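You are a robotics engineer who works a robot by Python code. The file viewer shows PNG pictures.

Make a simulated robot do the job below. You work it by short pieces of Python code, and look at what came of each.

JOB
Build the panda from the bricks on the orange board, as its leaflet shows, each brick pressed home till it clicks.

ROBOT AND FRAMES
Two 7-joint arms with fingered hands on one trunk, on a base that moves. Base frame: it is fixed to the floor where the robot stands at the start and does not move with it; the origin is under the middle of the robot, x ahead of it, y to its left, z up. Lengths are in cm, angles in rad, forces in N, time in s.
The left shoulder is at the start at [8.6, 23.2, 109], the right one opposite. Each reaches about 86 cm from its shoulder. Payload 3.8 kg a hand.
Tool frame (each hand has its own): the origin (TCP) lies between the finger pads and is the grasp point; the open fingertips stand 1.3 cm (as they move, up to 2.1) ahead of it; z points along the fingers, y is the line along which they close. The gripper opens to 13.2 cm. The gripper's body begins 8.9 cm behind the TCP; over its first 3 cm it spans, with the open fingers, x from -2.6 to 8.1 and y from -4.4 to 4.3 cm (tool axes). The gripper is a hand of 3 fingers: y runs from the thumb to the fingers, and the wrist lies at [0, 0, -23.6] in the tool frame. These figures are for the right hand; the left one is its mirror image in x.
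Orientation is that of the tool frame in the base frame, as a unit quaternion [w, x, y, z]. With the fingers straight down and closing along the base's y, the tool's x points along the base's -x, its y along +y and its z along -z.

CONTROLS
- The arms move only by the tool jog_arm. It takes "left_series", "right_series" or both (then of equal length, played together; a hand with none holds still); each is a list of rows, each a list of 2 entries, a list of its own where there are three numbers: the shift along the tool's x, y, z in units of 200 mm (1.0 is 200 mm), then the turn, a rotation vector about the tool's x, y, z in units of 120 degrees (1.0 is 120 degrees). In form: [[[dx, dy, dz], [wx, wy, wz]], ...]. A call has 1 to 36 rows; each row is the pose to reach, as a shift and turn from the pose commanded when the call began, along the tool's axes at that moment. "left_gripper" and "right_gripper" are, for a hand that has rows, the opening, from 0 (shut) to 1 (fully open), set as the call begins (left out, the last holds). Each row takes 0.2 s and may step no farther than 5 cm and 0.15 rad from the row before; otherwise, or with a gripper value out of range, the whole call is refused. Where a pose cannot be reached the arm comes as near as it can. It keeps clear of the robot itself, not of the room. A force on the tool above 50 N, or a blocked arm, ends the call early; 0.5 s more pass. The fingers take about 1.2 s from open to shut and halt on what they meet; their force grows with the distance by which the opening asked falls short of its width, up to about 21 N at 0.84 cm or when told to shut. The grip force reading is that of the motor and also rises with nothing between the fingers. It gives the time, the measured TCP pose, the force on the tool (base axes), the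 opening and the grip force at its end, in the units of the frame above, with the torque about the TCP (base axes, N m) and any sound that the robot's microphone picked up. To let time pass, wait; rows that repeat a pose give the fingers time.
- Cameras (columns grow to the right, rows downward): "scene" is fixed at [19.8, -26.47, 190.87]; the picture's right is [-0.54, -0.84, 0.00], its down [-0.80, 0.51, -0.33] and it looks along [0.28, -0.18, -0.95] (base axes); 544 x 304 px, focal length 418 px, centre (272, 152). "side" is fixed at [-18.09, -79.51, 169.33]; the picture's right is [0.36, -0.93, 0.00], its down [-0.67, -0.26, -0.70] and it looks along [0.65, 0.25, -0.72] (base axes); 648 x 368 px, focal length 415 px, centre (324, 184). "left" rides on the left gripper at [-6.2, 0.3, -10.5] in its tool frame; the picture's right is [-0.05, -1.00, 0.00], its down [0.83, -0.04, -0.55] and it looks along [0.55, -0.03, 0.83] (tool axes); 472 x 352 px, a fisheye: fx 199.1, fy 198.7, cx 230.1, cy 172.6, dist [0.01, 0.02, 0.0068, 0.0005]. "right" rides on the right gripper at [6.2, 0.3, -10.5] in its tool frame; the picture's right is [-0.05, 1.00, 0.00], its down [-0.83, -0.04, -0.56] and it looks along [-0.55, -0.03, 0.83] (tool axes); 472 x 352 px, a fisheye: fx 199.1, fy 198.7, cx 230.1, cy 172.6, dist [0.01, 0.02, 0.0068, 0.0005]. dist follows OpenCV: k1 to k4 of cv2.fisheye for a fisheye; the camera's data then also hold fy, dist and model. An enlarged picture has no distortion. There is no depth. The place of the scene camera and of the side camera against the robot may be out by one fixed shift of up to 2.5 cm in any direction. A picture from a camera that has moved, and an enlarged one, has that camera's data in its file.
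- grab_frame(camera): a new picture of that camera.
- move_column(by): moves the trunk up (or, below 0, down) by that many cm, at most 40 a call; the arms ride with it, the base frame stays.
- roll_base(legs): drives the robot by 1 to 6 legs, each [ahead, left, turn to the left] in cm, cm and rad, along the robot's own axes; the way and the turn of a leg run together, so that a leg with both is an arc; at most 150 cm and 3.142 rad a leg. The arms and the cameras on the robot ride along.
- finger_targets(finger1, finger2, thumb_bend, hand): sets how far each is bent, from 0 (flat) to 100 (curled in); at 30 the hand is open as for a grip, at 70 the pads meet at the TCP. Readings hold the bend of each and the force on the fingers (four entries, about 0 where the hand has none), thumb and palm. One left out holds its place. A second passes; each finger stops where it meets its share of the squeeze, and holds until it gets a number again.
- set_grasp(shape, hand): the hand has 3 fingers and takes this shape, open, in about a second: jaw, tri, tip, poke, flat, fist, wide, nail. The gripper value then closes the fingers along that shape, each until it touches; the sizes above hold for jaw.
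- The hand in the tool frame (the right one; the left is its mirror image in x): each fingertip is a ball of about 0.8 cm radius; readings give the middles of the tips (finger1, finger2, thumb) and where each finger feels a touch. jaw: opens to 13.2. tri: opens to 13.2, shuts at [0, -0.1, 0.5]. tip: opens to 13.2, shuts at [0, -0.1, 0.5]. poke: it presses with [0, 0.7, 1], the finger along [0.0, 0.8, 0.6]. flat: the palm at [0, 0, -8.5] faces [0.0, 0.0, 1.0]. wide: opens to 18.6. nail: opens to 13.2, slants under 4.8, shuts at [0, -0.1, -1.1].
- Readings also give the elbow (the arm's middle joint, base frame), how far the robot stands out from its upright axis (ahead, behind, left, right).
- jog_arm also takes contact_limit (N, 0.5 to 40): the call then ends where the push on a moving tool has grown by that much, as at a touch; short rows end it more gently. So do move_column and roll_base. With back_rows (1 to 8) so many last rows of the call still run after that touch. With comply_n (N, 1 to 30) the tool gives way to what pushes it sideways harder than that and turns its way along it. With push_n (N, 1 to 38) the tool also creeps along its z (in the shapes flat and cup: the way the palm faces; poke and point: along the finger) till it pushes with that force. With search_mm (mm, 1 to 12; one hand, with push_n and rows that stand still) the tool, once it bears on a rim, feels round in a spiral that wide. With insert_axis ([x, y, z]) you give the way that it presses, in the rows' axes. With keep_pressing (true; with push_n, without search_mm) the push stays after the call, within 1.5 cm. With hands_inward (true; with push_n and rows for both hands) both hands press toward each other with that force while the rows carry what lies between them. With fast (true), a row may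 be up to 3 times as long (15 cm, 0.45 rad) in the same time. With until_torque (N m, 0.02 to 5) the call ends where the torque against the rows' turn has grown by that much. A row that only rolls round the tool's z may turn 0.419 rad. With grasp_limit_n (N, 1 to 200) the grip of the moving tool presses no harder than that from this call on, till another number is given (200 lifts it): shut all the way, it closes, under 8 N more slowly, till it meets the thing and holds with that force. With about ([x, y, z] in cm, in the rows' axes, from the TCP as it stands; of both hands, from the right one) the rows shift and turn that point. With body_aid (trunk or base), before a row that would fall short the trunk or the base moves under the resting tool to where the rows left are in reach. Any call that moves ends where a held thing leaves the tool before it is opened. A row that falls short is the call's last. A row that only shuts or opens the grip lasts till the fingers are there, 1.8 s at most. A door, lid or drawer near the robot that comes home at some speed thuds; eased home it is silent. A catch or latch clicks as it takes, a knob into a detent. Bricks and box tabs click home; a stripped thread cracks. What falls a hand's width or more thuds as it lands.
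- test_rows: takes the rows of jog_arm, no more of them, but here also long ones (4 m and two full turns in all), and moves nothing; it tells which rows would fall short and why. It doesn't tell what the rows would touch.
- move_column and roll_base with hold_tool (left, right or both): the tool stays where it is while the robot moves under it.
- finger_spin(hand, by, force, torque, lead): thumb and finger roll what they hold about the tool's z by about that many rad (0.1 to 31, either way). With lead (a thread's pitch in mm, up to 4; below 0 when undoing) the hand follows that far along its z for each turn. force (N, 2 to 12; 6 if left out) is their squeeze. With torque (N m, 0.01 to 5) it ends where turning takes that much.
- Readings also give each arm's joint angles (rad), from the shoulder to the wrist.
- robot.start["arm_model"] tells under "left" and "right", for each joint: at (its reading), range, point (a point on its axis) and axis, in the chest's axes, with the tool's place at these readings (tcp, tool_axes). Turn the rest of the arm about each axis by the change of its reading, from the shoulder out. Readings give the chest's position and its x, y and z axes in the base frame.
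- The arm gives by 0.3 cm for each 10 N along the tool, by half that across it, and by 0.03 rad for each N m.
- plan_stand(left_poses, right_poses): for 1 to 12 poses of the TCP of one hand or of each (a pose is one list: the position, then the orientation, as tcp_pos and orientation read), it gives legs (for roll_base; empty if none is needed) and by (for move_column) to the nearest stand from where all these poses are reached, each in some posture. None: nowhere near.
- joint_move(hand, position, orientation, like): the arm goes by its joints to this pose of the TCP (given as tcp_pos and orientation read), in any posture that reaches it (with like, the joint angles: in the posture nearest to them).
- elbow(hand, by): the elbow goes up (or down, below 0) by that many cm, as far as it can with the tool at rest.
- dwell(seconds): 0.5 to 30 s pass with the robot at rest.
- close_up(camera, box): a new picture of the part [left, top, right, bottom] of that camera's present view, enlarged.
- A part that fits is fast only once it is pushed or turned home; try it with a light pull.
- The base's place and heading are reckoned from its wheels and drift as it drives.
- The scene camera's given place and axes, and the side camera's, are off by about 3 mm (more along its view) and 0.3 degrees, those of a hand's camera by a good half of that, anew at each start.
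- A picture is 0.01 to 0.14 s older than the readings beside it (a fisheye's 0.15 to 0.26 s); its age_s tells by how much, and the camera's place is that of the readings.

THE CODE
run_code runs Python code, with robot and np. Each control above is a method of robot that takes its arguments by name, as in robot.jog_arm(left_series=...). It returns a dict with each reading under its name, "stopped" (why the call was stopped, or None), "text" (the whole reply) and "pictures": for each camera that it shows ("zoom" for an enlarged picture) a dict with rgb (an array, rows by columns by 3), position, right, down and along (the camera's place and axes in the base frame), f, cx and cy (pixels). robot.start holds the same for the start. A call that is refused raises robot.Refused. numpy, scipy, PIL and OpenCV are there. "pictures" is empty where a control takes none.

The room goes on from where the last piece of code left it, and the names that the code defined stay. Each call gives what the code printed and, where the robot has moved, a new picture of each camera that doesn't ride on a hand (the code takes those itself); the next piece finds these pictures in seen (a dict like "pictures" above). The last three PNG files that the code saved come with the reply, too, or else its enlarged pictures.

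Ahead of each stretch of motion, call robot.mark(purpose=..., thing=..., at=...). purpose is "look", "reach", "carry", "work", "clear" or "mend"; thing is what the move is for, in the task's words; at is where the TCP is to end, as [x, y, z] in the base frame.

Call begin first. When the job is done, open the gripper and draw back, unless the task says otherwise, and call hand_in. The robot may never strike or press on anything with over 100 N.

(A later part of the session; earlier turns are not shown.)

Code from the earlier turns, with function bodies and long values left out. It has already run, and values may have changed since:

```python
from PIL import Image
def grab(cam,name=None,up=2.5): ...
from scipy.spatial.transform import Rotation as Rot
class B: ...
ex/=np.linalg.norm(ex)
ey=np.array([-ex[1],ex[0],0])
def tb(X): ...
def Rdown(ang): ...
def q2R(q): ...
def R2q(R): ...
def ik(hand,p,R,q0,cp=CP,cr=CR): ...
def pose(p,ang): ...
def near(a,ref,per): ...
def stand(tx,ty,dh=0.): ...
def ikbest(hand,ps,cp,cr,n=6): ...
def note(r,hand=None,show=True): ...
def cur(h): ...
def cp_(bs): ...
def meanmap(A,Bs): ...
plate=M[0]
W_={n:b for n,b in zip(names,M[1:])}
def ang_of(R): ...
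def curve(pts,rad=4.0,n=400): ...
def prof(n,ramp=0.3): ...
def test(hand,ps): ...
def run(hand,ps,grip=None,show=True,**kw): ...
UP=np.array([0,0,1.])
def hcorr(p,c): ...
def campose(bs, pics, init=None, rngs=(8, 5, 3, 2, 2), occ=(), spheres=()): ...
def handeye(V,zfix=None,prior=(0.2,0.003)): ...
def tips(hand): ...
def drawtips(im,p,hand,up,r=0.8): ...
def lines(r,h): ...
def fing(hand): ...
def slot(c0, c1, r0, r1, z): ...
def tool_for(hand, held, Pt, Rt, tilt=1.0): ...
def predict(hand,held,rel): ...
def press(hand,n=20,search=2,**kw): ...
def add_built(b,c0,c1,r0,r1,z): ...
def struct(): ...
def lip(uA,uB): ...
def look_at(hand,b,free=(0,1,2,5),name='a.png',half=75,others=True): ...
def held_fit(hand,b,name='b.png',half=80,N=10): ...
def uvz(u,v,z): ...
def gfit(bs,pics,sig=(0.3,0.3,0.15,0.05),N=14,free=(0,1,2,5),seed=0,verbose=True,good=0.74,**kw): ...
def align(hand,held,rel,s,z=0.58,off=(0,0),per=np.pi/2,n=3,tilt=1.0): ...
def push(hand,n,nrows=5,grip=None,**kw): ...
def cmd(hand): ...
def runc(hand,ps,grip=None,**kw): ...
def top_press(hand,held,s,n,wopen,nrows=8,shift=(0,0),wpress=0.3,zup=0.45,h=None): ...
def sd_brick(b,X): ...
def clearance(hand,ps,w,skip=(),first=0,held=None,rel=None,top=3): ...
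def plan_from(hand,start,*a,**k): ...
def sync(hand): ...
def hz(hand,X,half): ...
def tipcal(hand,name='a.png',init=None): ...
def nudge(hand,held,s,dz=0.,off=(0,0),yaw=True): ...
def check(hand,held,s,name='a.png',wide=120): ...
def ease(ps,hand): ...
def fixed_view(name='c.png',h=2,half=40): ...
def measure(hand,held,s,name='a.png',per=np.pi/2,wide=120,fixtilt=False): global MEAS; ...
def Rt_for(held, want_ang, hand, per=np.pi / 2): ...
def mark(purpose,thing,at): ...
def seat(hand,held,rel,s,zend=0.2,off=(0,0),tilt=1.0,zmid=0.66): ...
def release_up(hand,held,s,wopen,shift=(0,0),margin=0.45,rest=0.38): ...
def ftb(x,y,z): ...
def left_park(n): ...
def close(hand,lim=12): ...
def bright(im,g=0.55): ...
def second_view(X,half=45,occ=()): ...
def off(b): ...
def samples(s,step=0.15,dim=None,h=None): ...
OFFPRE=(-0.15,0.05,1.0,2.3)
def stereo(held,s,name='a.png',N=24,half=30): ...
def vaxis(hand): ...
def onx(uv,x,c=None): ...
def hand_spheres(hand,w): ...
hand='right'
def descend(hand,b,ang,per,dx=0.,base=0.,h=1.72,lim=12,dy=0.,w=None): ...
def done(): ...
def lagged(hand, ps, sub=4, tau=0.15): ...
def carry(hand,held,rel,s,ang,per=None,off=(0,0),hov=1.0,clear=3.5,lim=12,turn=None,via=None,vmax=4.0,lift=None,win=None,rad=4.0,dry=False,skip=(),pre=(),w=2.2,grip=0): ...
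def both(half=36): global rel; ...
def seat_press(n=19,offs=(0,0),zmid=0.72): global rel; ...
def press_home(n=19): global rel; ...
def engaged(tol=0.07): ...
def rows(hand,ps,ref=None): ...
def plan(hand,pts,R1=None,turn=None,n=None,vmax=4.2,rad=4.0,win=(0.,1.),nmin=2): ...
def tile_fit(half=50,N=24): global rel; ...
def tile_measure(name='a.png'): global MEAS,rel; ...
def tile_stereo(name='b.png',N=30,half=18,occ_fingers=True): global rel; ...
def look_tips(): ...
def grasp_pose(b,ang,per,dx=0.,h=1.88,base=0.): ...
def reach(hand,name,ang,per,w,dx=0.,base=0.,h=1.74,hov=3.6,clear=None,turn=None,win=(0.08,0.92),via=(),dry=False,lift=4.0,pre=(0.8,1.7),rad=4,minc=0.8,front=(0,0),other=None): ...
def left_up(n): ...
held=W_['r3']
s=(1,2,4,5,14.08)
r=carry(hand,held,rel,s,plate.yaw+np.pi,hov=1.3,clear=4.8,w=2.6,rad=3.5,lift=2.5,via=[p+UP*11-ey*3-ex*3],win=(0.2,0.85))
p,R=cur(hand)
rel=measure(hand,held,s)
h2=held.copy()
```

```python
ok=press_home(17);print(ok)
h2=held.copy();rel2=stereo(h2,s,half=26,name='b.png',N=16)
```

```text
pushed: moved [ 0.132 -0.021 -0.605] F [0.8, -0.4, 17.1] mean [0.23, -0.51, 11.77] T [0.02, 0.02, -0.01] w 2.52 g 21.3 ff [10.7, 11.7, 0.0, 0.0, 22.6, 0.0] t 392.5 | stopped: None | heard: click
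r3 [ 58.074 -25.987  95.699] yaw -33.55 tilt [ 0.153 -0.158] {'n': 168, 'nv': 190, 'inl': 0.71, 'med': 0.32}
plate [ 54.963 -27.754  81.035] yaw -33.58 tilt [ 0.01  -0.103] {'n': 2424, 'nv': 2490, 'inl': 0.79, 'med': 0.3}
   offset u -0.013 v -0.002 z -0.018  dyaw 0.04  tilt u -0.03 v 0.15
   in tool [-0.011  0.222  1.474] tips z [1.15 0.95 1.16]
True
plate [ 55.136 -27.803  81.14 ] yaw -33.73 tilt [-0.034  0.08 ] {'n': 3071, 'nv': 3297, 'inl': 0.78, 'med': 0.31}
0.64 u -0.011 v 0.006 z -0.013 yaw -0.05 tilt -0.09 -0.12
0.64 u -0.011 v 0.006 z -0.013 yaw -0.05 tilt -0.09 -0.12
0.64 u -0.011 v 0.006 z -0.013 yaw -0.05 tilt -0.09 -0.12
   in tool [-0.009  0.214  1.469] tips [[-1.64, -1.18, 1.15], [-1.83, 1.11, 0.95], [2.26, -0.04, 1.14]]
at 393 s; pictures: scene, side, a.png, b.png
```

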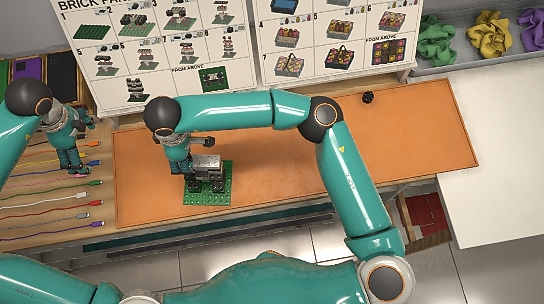

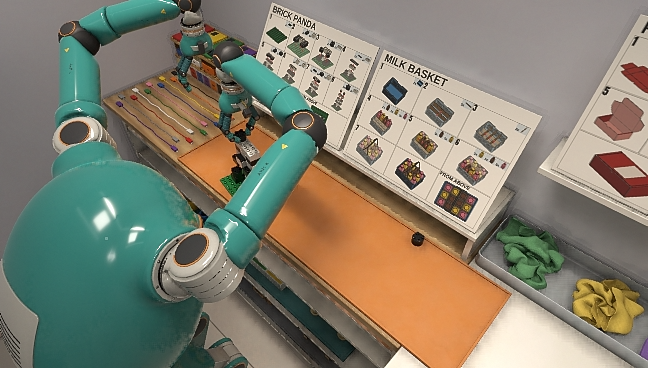

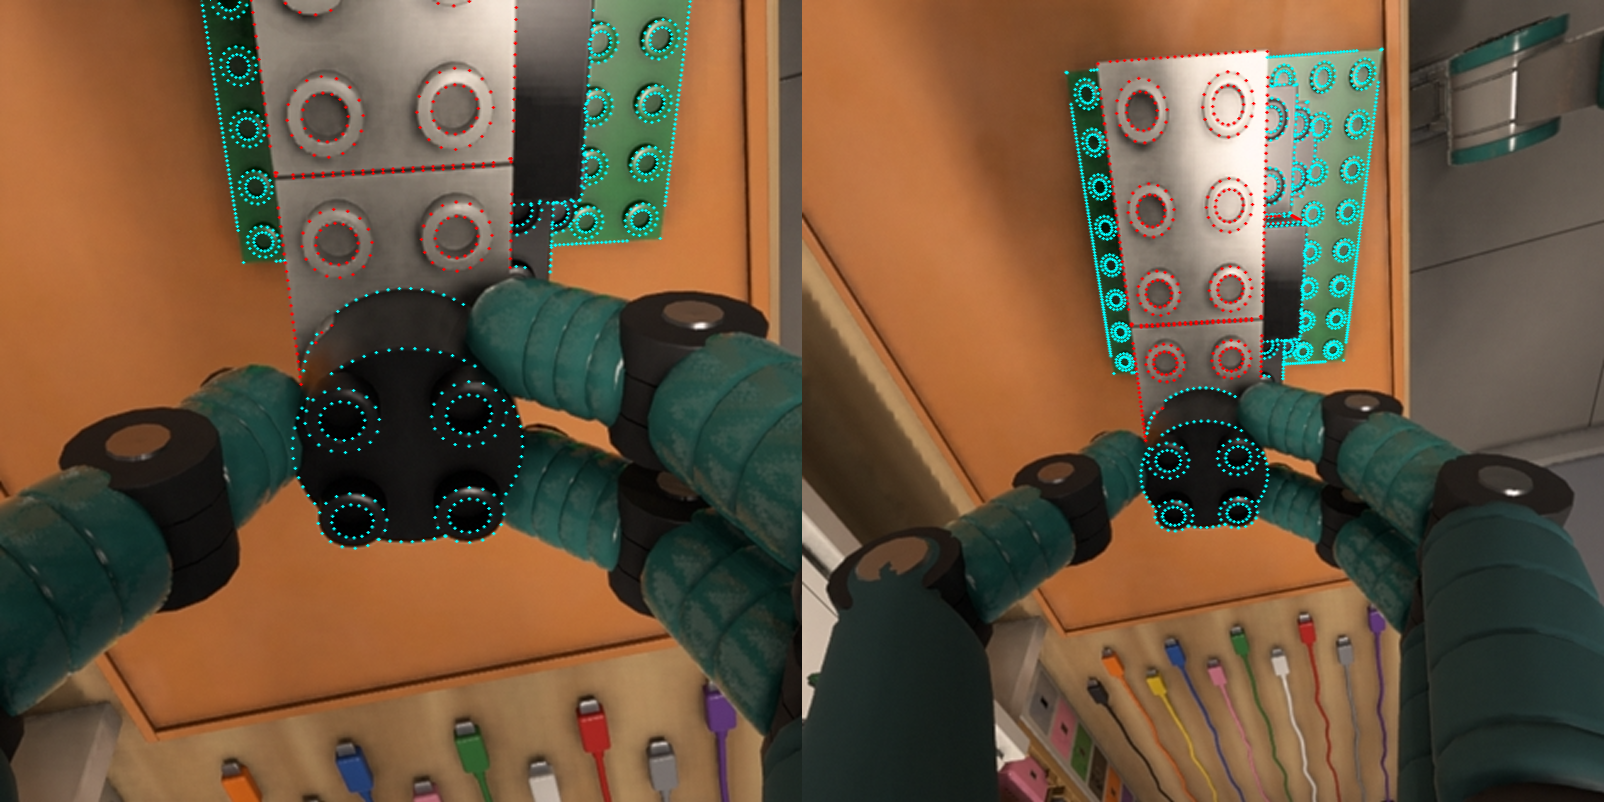

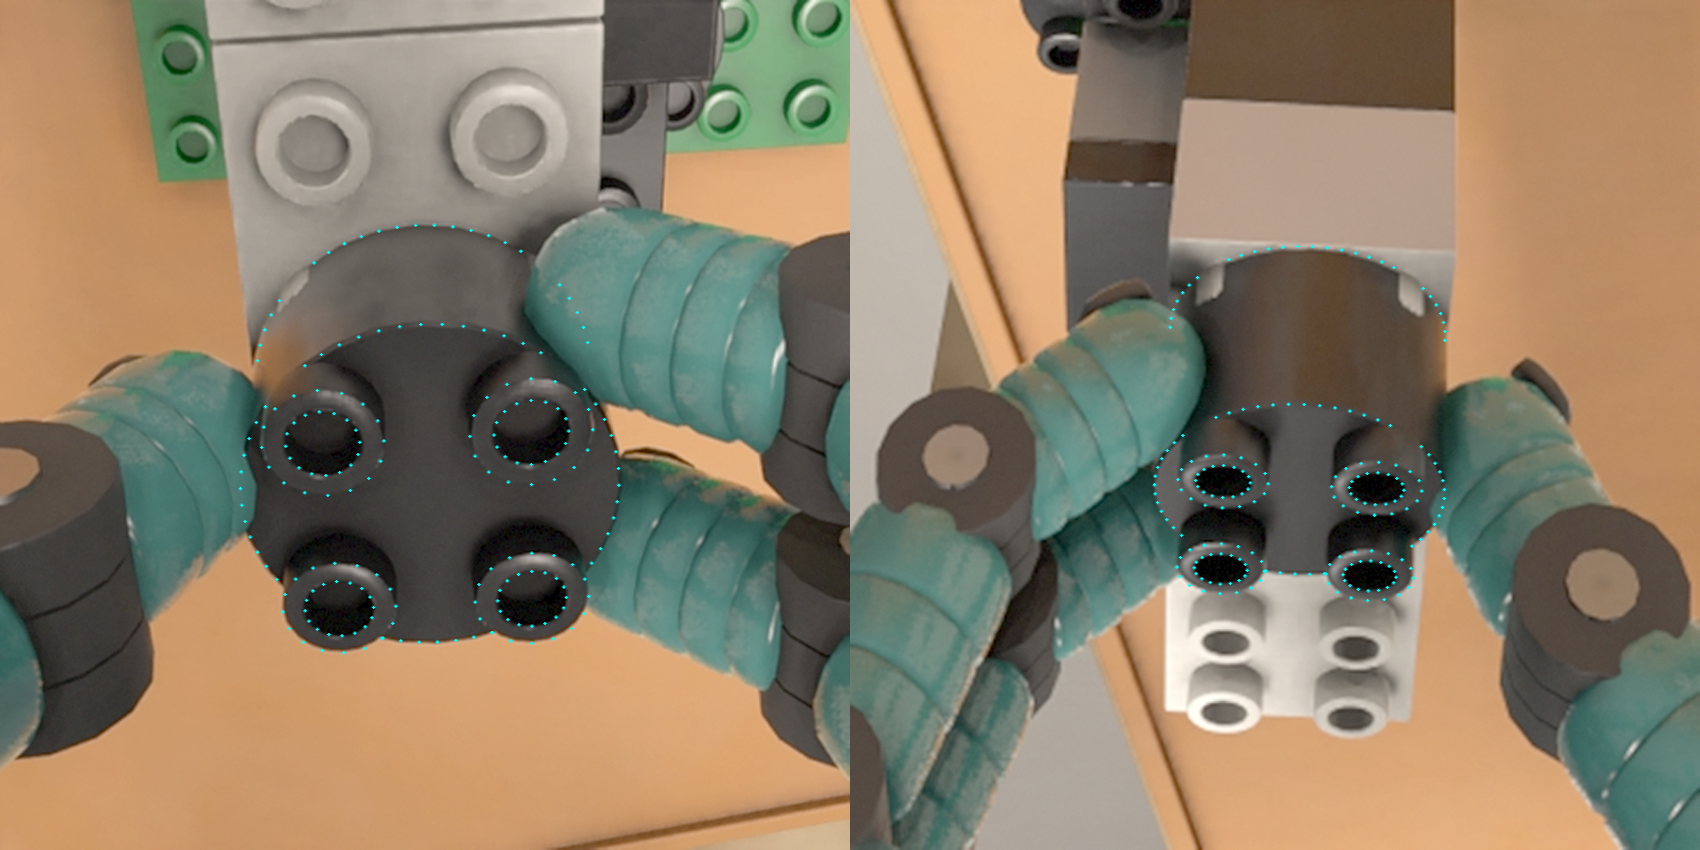

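```python
done()
LEAN=np.radians(12)
held=W_['r2'];print(tb(held.p),np.degrees(held.yaw))
reach(hand,'r2',np.radians(73),np.pi/2,5.2,base=np.radians(8),h=1.75,hov=3.6,lift=5.0,clear=9,pre=OFFPRE,front=(3.5,1.0),dry=True,win=(0.08,0.8))
g,Rg=grasp_pose(held,np.radians(73),np.pi/2,0,1.75,np.radians(8))
print(((np.array([[1.2,3.1,.5],[-1.2,3.1,.5],[0,-3.1,.4]])@Rg.T+g)).round(2),[tb(x).round(2) for x in np.array([[1.2,3.1,.5],[-1.2,3.1,.5],[0,-3.1,.4]])@Rg.T+g])
print([clearance(hand,[(g+UP*z_,Rg)],4.8,skip=('r2',),top=1) for z_ in (0,1,2,3)])
```

```text
[74.709 25.4   80.878] -114.93705162127743
25 rows, heading 72.9; every row is in reach
 way [('built:r3', (1.09, 18, 9)), ('r2', (2.41, 107, 0)), ('built:w23a', (2.46, 18, 18))]  at grasp [('shelf', (2.04, 0, 16)), ('leaflet', (2.79, 0, 27)), ('built:plate', (36.76, 0, 24))]
[[ 52.16 -76.4   81.82]
 [ 54.41 -77.08  82.31]
 [ 51.45 -82.66  82.29]] [array([71.69, 23.94, 81.82]), array([71.46, 26.27, 82.31]), array([77.75, 25.67, 82.29])]
[[('shelf', (2.03, 0, 16))], [('shelf', (1.89, 0, 16))], [('shelf', (1.7, 0, 15))], [('shelf', (1.53, 0, 14))]]
at 393 s; pictures: scene, side
```

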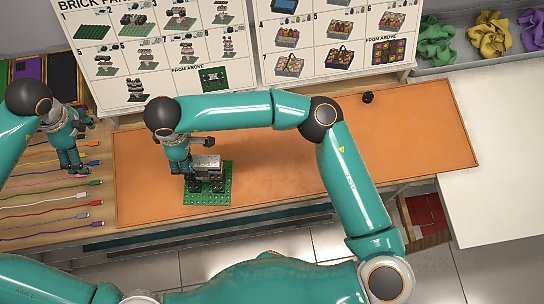

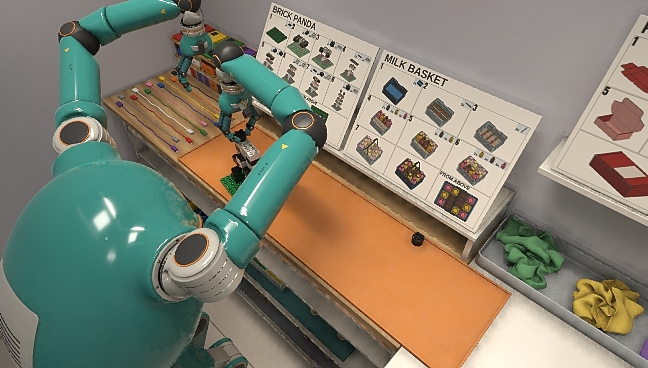

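```python
LEAN=np.radians(10)
held.p[2]=80.93
r=reach(hand,'r2',np.radians(73),np.pi/2,5.3,base=np.radians(8),h=1.8,hov=3.6,lift=5.5,clear=9,pre=OFFPRE,front=(3.5,1.0),win=(0.1,0.82))
if r is not None:
    o=look_at(hand,held,half=60)
    im=grab('right');Image.fromarray(bright(im['rgb'])).resize((944,704)).save('b.png')
```

```text
26 rows, heading 73.0; every row is in reach
 way [('built:r3', (1.13, 18, 9)), ('shelf', (2.33, 109, 14)), ('r2', (2.47, 111, 0))]  at grasp [('shelf', (1.78, 0, 16)), ('leaflet', (2.42, 0, 30)), ('built:plate', (36.8, 0, 24))]
reached: p [51.24, -79.53, 86.52] want [ 51.371 -79.292  86.322] w 5.33 F [0.4, -0.7, 0.0] q [1.702, 1.529, -1.225, 1.639, -1.532, 1.337, 2.009] t 397.8 None None
r2 [ 52.074 -79.419  81.008] yaw -114.76 tilt [0. 0.] {'n': 184, 'nv': 202, 'inl': 0.74, 'med': 0.36}
   moved from map [-0.288  0.335  0.078] 0.17
at 398 s; pictures: scene, side, a.png, b.png
```

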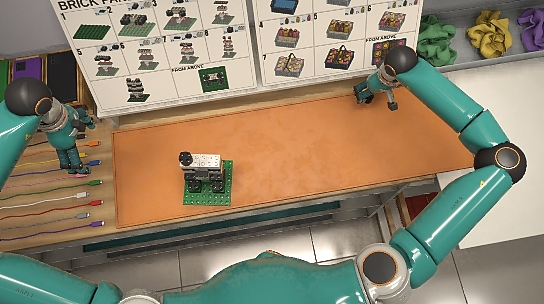

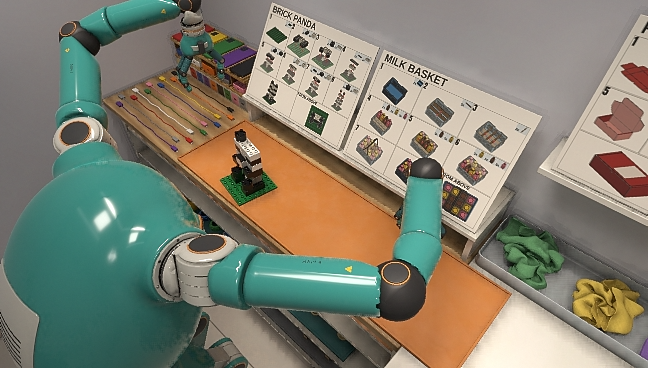

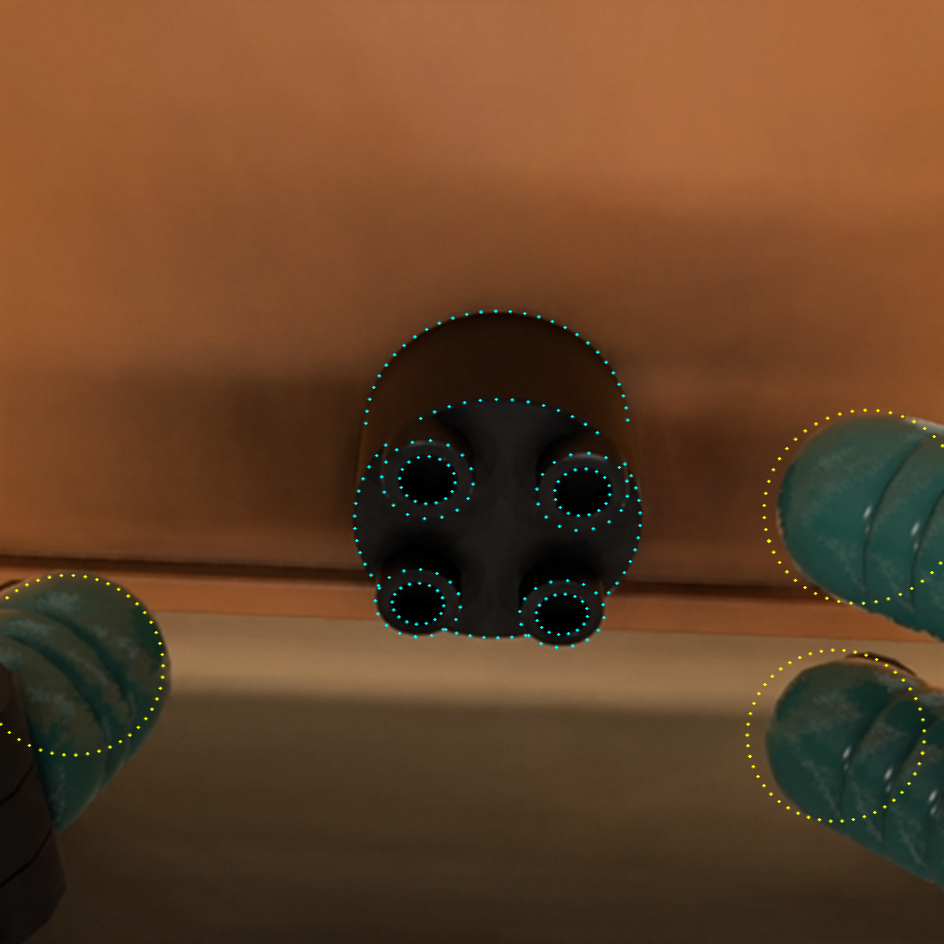

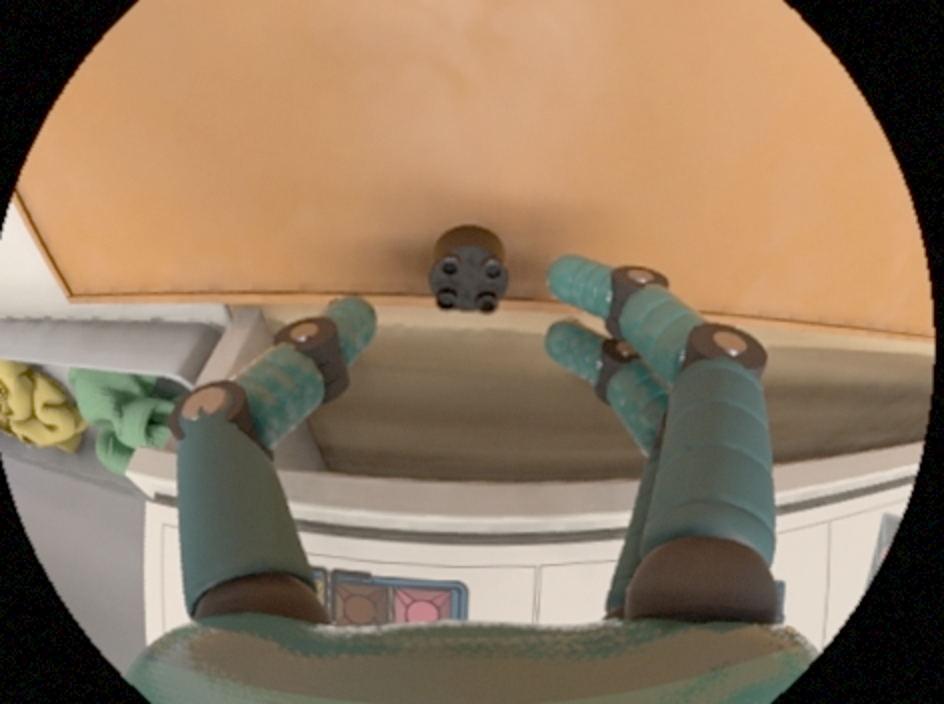

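```python
g,Rg=grasp_pose(held,np.radians(73),np.pi/2,0,1.72,np.radians(8))
c=clearance(hand,lagged(hand,plan(hand,[g+UP*2.0,g],Rg,n=4,rad=2)),4.9,skip=('r2',));print(c)
if c[0][1][0]>0.9:
    rel=descend(hand,held,np.radians(73),np.pi/2,base=np.radians(8),h=1.72,dy=-0.2,w=4.6)
    print(rel is not None)
    s=(5,6,4,5,14.08)
    if rel is not None:
        p,R=cur(hand)
        carry(hand,held,rel,s,plate.yaw+np.pi+np.radians(8),hov=1.3,clear=4.5,w=2.6,rad=3.5,lift=1.5,via=[p+UP*11-ey*4.5-ex*2],win=(0.25,0.85),dry=True)
```

```text
[('shelf', (2.12, 15, 16)), ('leaflet', (2.44, 13, 17)), ('built:plate', (36.62, 27, 24))]
down: p [52.08, -79.77, 82.77] want [ 51.95  -79.53   82.723] F [-0.5, 0.9, -0.7] w 4.46 None None
closed: p [52.08, -79.76, 82.79] F [0.2, -0.3, 0.4] w 2.4 g 12.2 ff [1.7, 2.0, 0.0, 0.1, 3.7, 0.1] t 400.3 None None
r2 [ 52.155 -79.452  80.83 ] yaw -115.64 tilt [0.131 0.203] {'n': 181, 'nv': 192, 'inl': 0.8, 'med': 0.27}
   in tool [0.184 0.212 1.778] tips in brick [[-1.44, -1.46, 1.07], [-2.11, 0.9, 1.32], [2.41, 0.31, 1.37]]
True
22 rows to heading 155.1 [('built:w23c', (0.87, 21, 41)), ('built:w23a', (2.06, 20, 44)), ('shelf', (2.13, 1, 15)), ('leaflet', (2.63, 1, 17))]
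  with lag [('built:w23c', (0.87, 92, 41)), ('built:w23a', (2.06, 93, 54)), ('shelf', (2.16, 8, 16)), ('leaflet', (2.54, 8, 17))]
at 400 s; pictures: scene, side, b.png
```

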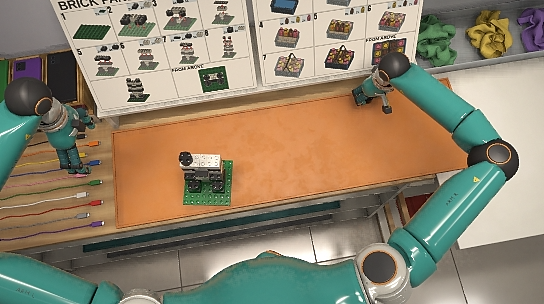

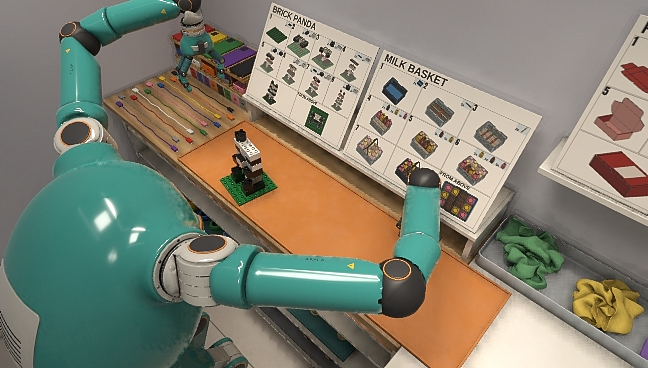

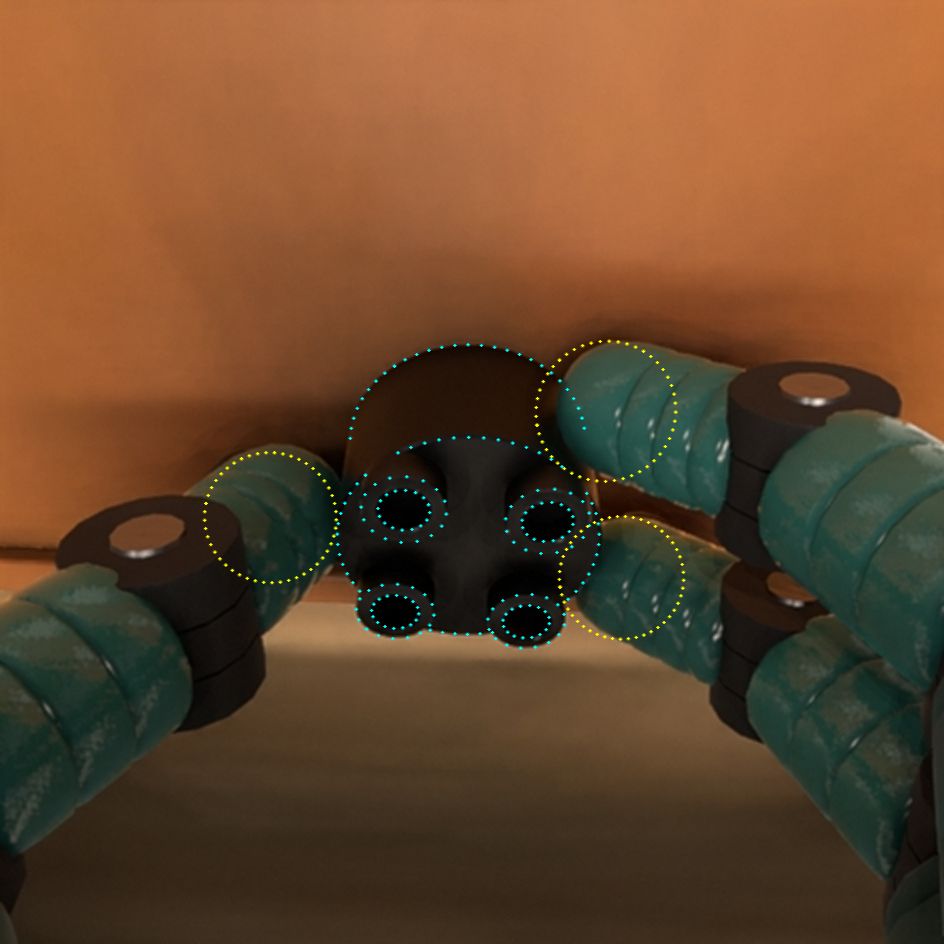

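```python
r=note(robot.dwell(seconds=0.5),hand,False);print(r['right_width'],r['right_grip_force'],r['right_finger forces'],r['right_contact_force'])
rel=held_fit(hand,held,name=None)
if r['right_finger forces'][4]>6:
    p,R=cur(hand)
    r=carry(hand,held,rel,s,plate.yaw+np.pi+np.radians(8),hov=1.3,clear=4.5,w=2.6,rad=3.5,lift=1.5,via=[p+UP*11-ey*4.5-ex*2],win=(0.25,0.85))
    if r is not None:
        rel=measure(hand,held,s)
        h2=held.copy();rel2=stereo(h2,s,half=24,name='b.png',N=24)
```

```text
2.34 11.4 [4.7, 6.6, 0.1, 0.1, 11.5, 0.1] [-0.7, 0.0, 0.0]
r2 [ 52.156 -79.429  80.895] yaw -116.27 tilt [0.215 1.552] {'n': 173, 'nv': 184, 'inl': 0.76, 'med': 0.31}
   in tool [0.175 0.234 1.702] tips in brick [[-1.38, -1.46, 1.04], [-2.02, 0.9, 1.47], [2.18, 0.32, 1.3]]
22 rows to heading 155.7 [('built:w23c', (0.87, 21, 41)), ('built:w23a', (2.06, 20, 44)), ('shelf', (2.14, 1, 15)), ('leaflet', (2.63, 1, 17))]
  with lag [('built:w23c', (0.87, 92, 41)), ('built:w23a', (2.06, 93, 44)), ('shelf', (2.16, 8, 16)), ('leaflet', (2.53, 8, 17))]
carried: p [54.98, -31.59, 98.98] want [ 54.7   -31.511  98.716] F [-0.4, -0.8, 1.0] w 2.33 g 12.1 ff [5.0, 6.8, 0.0, 0.0, 11.3, 0.0] q [2.178, 0.66, -1.121, 1.74, -1.332, 1.595, 1.641] t 405.3 None None
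r2 [ 54.572 -31.126  97.226] yaw -33.19 tilt [ 0.235 -1.045] {'n': 171, 'nv': 186, 'inl': 0.8, 'med': 0.28}
plate [ 54.922 -27.73   80.912] yaw -33.63 tilt [ 0.058 -0.012] {'n': 4013, 'nv': 4212, 'inl': 0.81, 'med': 0.28}
   offset u -0.172 v -0.026 z 1.634  dyaw 0.44  tilt u 0.76 v 0.72
   in tool [0.157 0.236 1.659] tips z [0.99 1.38 1.28]
plate [ 55.175 -27.738  81.094] yaw -33.86 tilt [ 0.011 -0.027] {'n': 3134, 'nv': 3336, 'inl': 0.77, 'med': 0.32}
0.65 u -0.169 v -0.020 z 1.631 yaw 0.54 tilt 0.75 0.83
0.65 u -0.169 v -0.020 z 1.631 yaw 0.54 tilt 0.75 0.83
0.65 u -0.169 v -0.020 z 1.631 yaw 0.54 tilt 0.75 0.83
   in tool [0.162 0.231 1.661] tips [[-1.41, -1.44, 0.99], [-2.04, 0.93, 1.38], [2.16, 0.31, 1.29]]
at 405 s; pictures: scene, side, a.png, b.png
```

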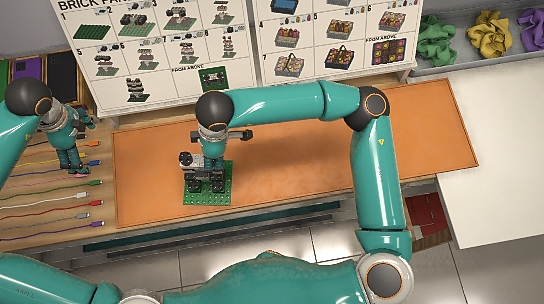

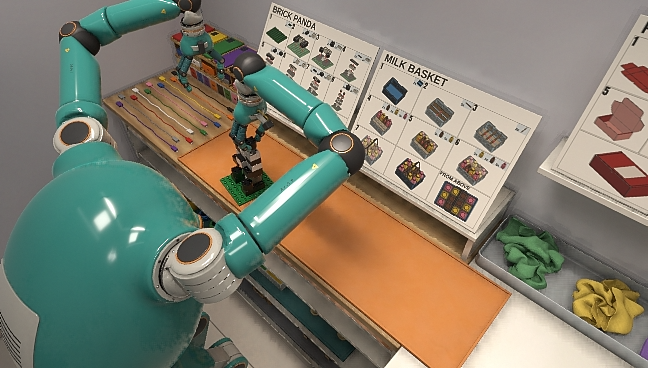

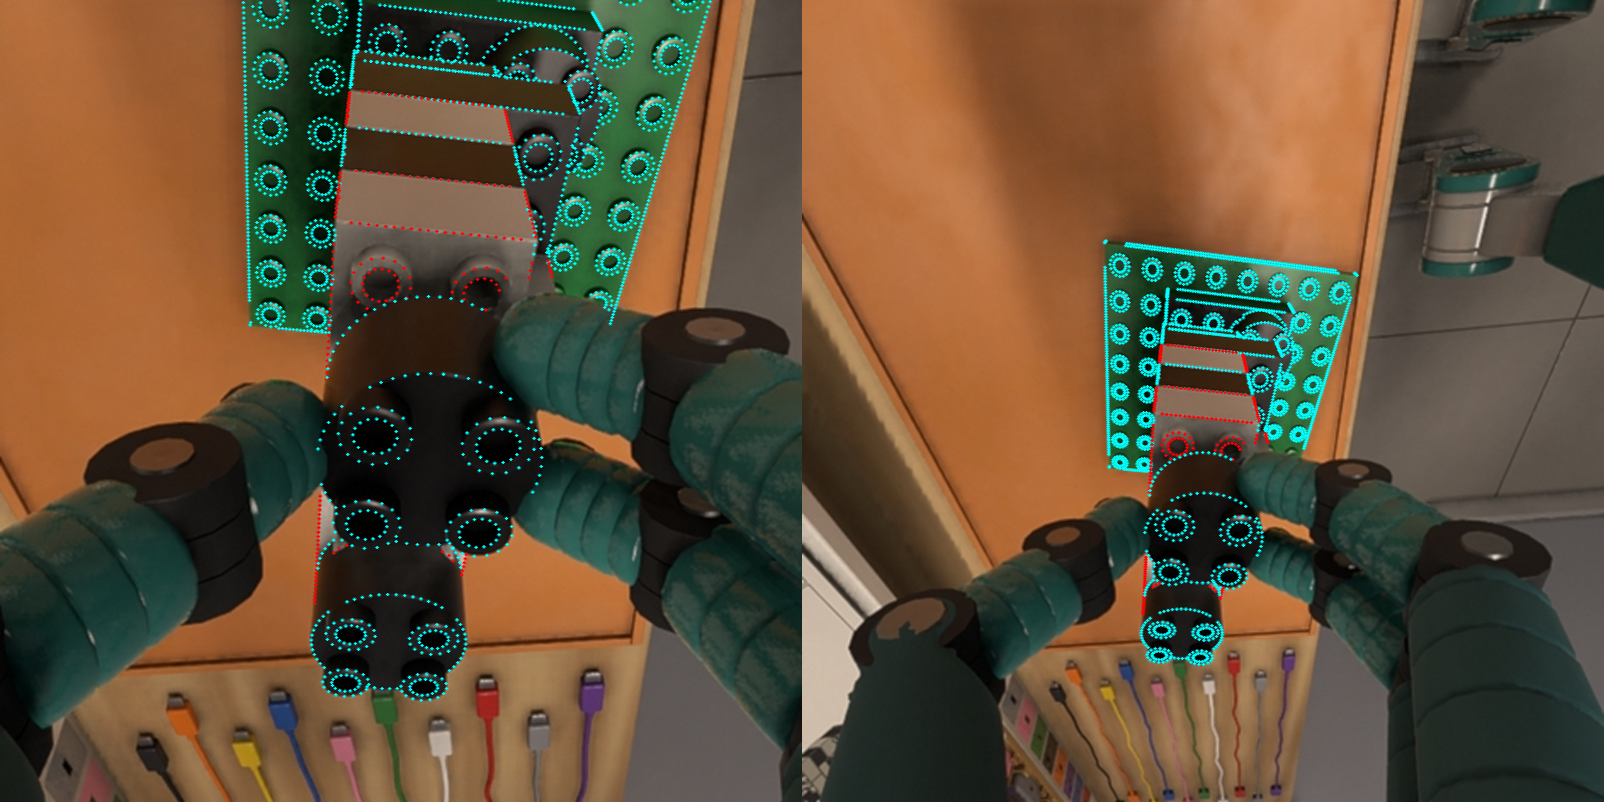

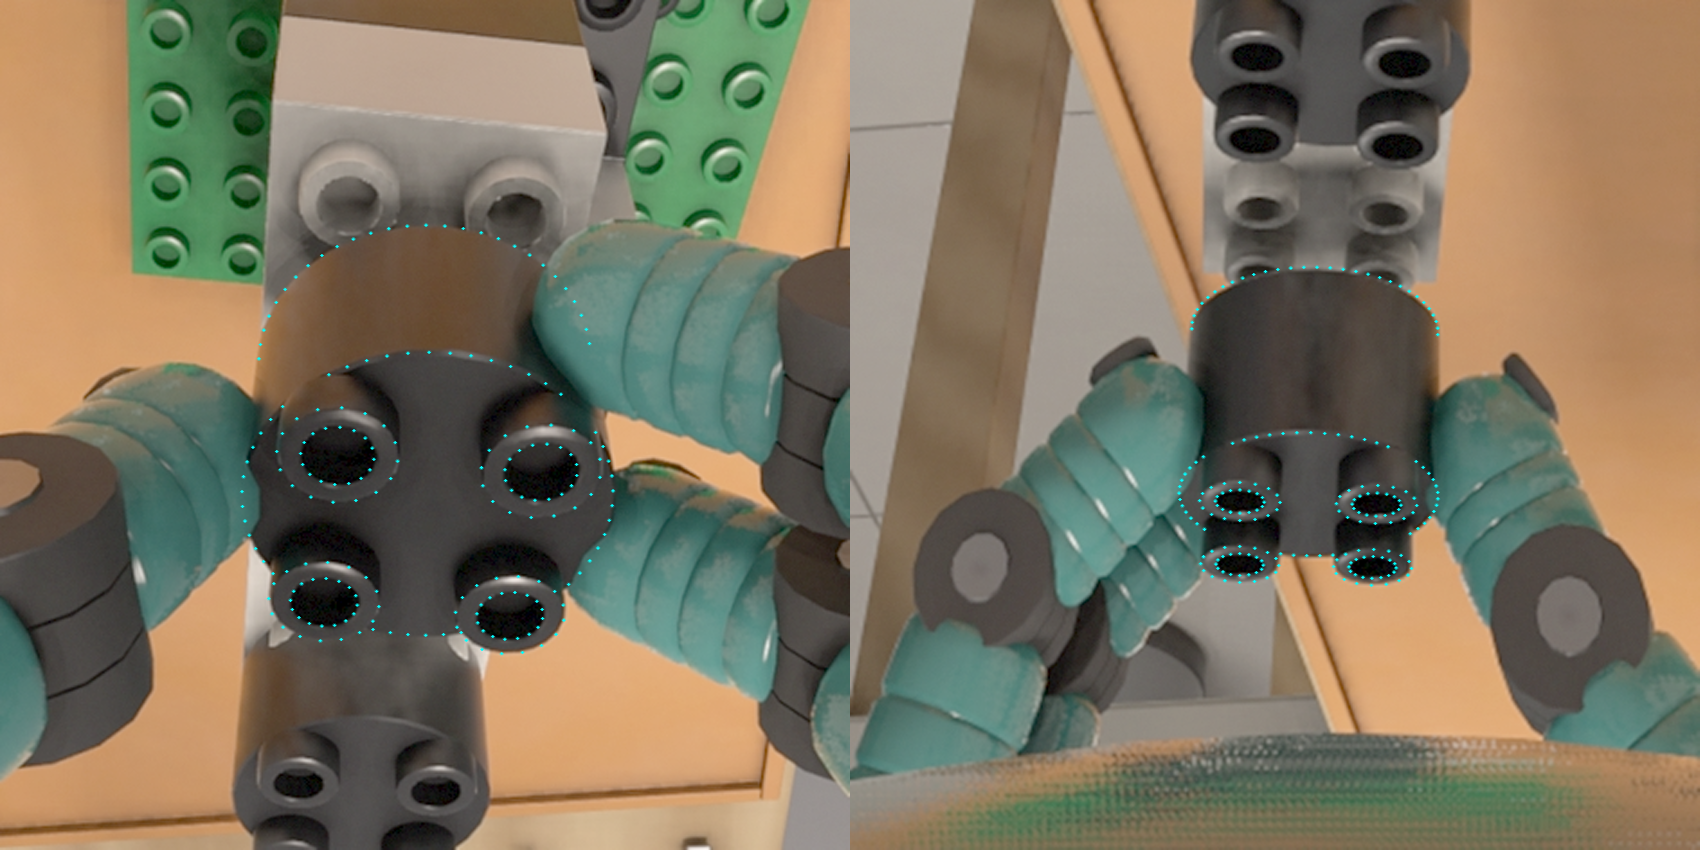

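```python
held.p=0.6*h2.p+0.4*held.p;held.R=Rot.from_matrix([held.R,h2.R]).mean().as_matrix();p,R=cur(hand);rel=(R.T@(held.p-p),R.T@held.R)
seat(hand,held,rel,s,zend=0.25,zmid=0.72)
rel=measure(hand,held,s);print(engaged())
h2=held.copy();rel2=stereo(h2,s,half=24,name='b.png',N=24)
```

```text
seated: F [-0.2, 0.1, 2.8] w 2.34 ff [5.3, 7.0, 0.0, 0.0, 11.8, 0.1] t 406.8 None heard None
r2 [ 54.603 -31.411  96.177] yaw -33.78 tilt [-0.122 -0.509] {'n': 172, 'nv': 185, 'inl': 0.79, 'med': 0.29}
plate [ 55.03  -27.845  81.177] yaw -33.65 tilt [ 0.101 -0.039] {'n': 4130, 'nv': 4301, 'inl': 0.83, 'med': 0.28}
   offset u 0.010 v -0.007 z 0.321  dyaw -0.13  tilt u 0.51 v 0.07
   in tool [0.139 0.235 1.645] tips z [0.98 1.37 1.26]
True
plate [ 55.166 -27.761  81.042] yaw -33.81 tilt [-0.04  -0.106] {'n': 2982, 'nv': 3192, 'inl': 0.75, 'med': 0.34}
0.67 u 0.033 v -0.006 z 0.341 yaw 0.02 tilt 0.42 0.25
0.66 u 0.033 v -0.006 z 0.341 yaw 0.02 tilt 0.42 0.25
0.66 u 0.033 v -0.006 z 0.341 yaw 0.02 tilt 0.43 0.25
   in tool [0.158 0.237 1.622] tips [[-1.41, -1.44, 0.95], [-2.03, 0.93, 1.34], [2.16, 0.31, 1.25]]
at 407 s; pictures: scene, side, a.png, b.png
```

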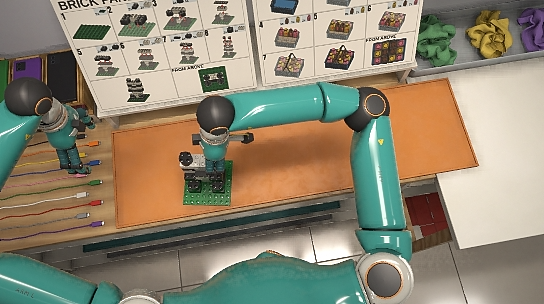

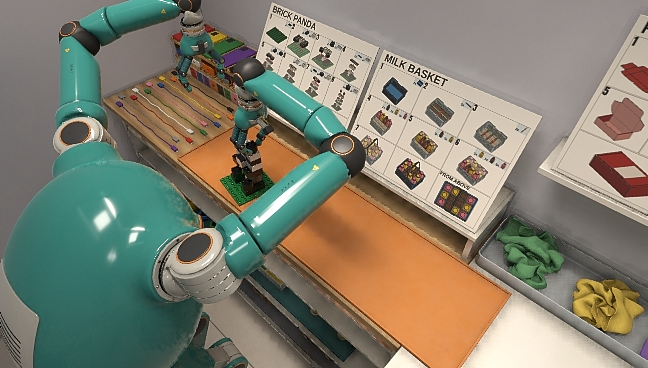

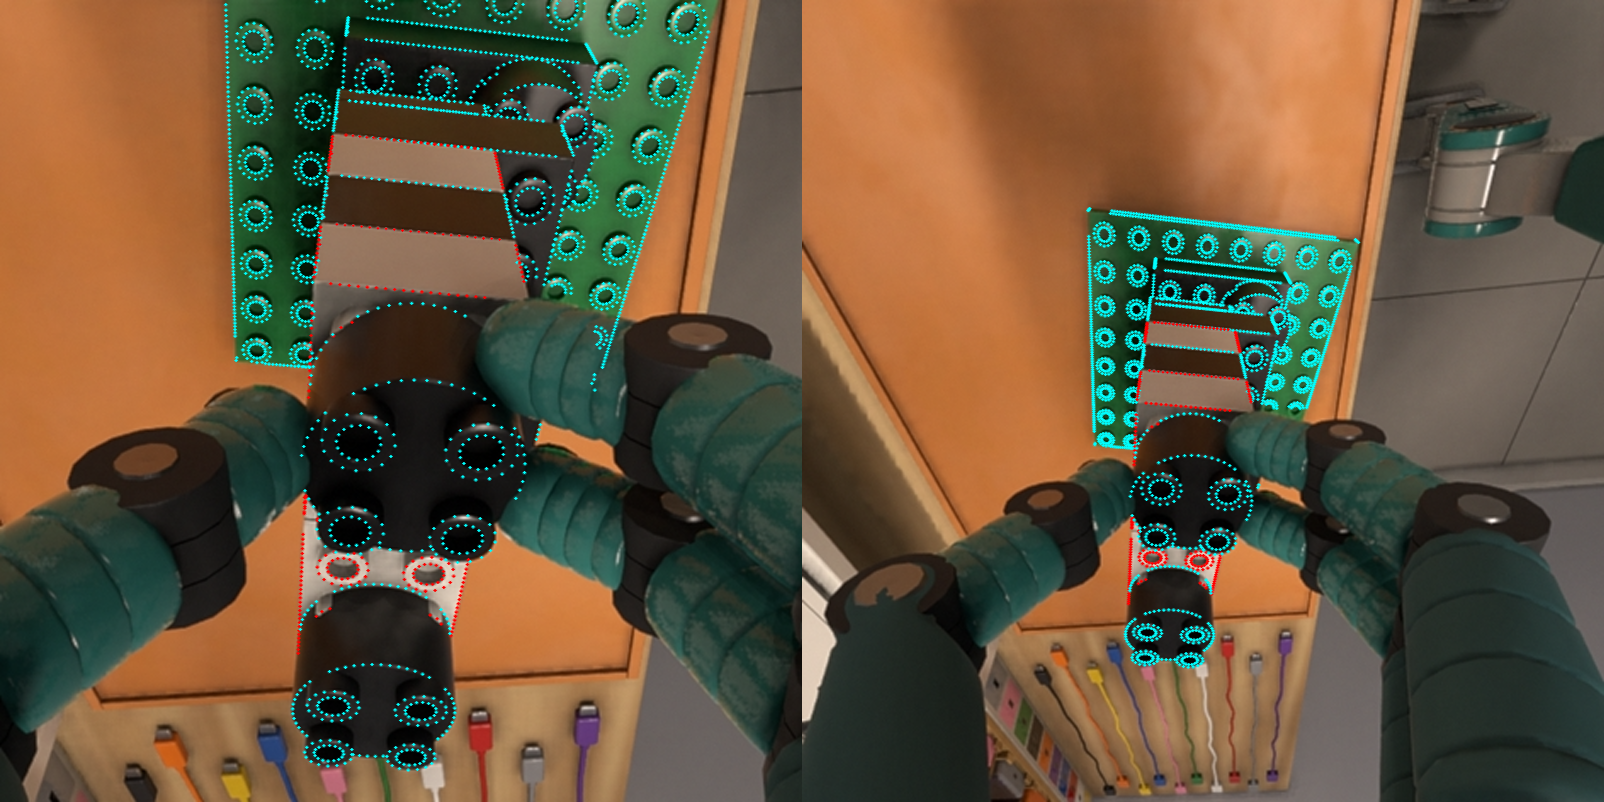

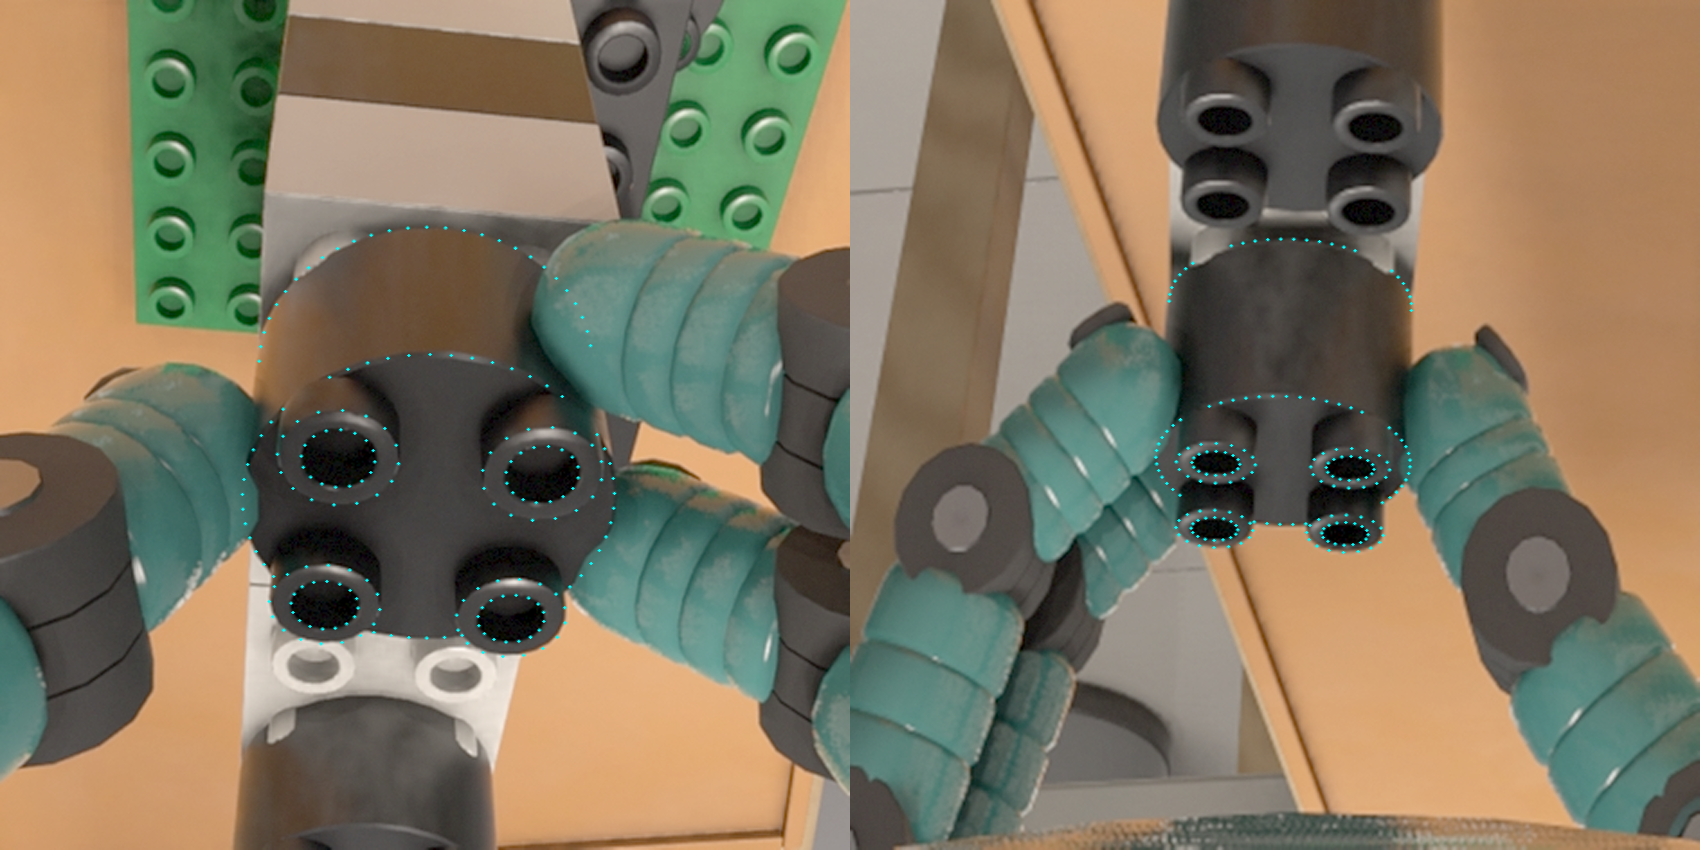

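```python
ok=press_home(17);print(ok)
h2=held.copy();rel2=stereo(h2,s,half=24,name='b.png',N=16)
```

```text
pushed: moved [ 0.072 -0.095 -0.663] F [0.1, -1.9, 16.2] mean [0.52, -1.31, 12.22] T [0.04, 0.05, -0.02] w 2.45 g 20.6 ff [11.4, 12.1, 0.0, 0.0, 23.7, 0.0] t 408.4 | stopped: None | heard: click
r2 [ 54.558 -31.336  95.706] yaw -33.77 tilt [-0.594 -0.101] {'n': 178, 'nv': 187, 'inl': 0.78, 'med': 0.33}
plate [ 55.022 -27.8    81.054] yaw -33.56 tilt [-0.101  0.022] {'n': 3876, 'nv': 4054, 'inl': 0.84, 'med': 0.27}
   offset u -0.006 v -0.007 z -0.028  dyaw -0.21  tilt u 0.38 v -0.34
   in tool [0.121 0.253 1.499] tips z [0.88 1.24 1.23]
True
plate [ 55.284 -27.778  80.983] yaw -33.86 tilt [-0.164 -0.077] {'n': 2953, 'nv': 3158, 'inl': 0.76, 'med': 0.31}
0.66 u 0.020 v -0.009 z 0.000 yaw -0.01 tilt 0.25 -0.07
0.66 u 0.020 v -0.009 z 0.000 yaw -0.01 tilt 0.25 -0.07
0.66 u 0.020 v -0.009 z 0.000 yaw -0.01 tilt 0.25 -0.07
   in tool [0.143 0.258 1.467] tips [[-1.27, -1.57, 0.84], [-2.01, 0.94, 1.2], [2.16, 0.29, 1.22]]
at 408 s; pictures: scene, side, a.png, b.png
```

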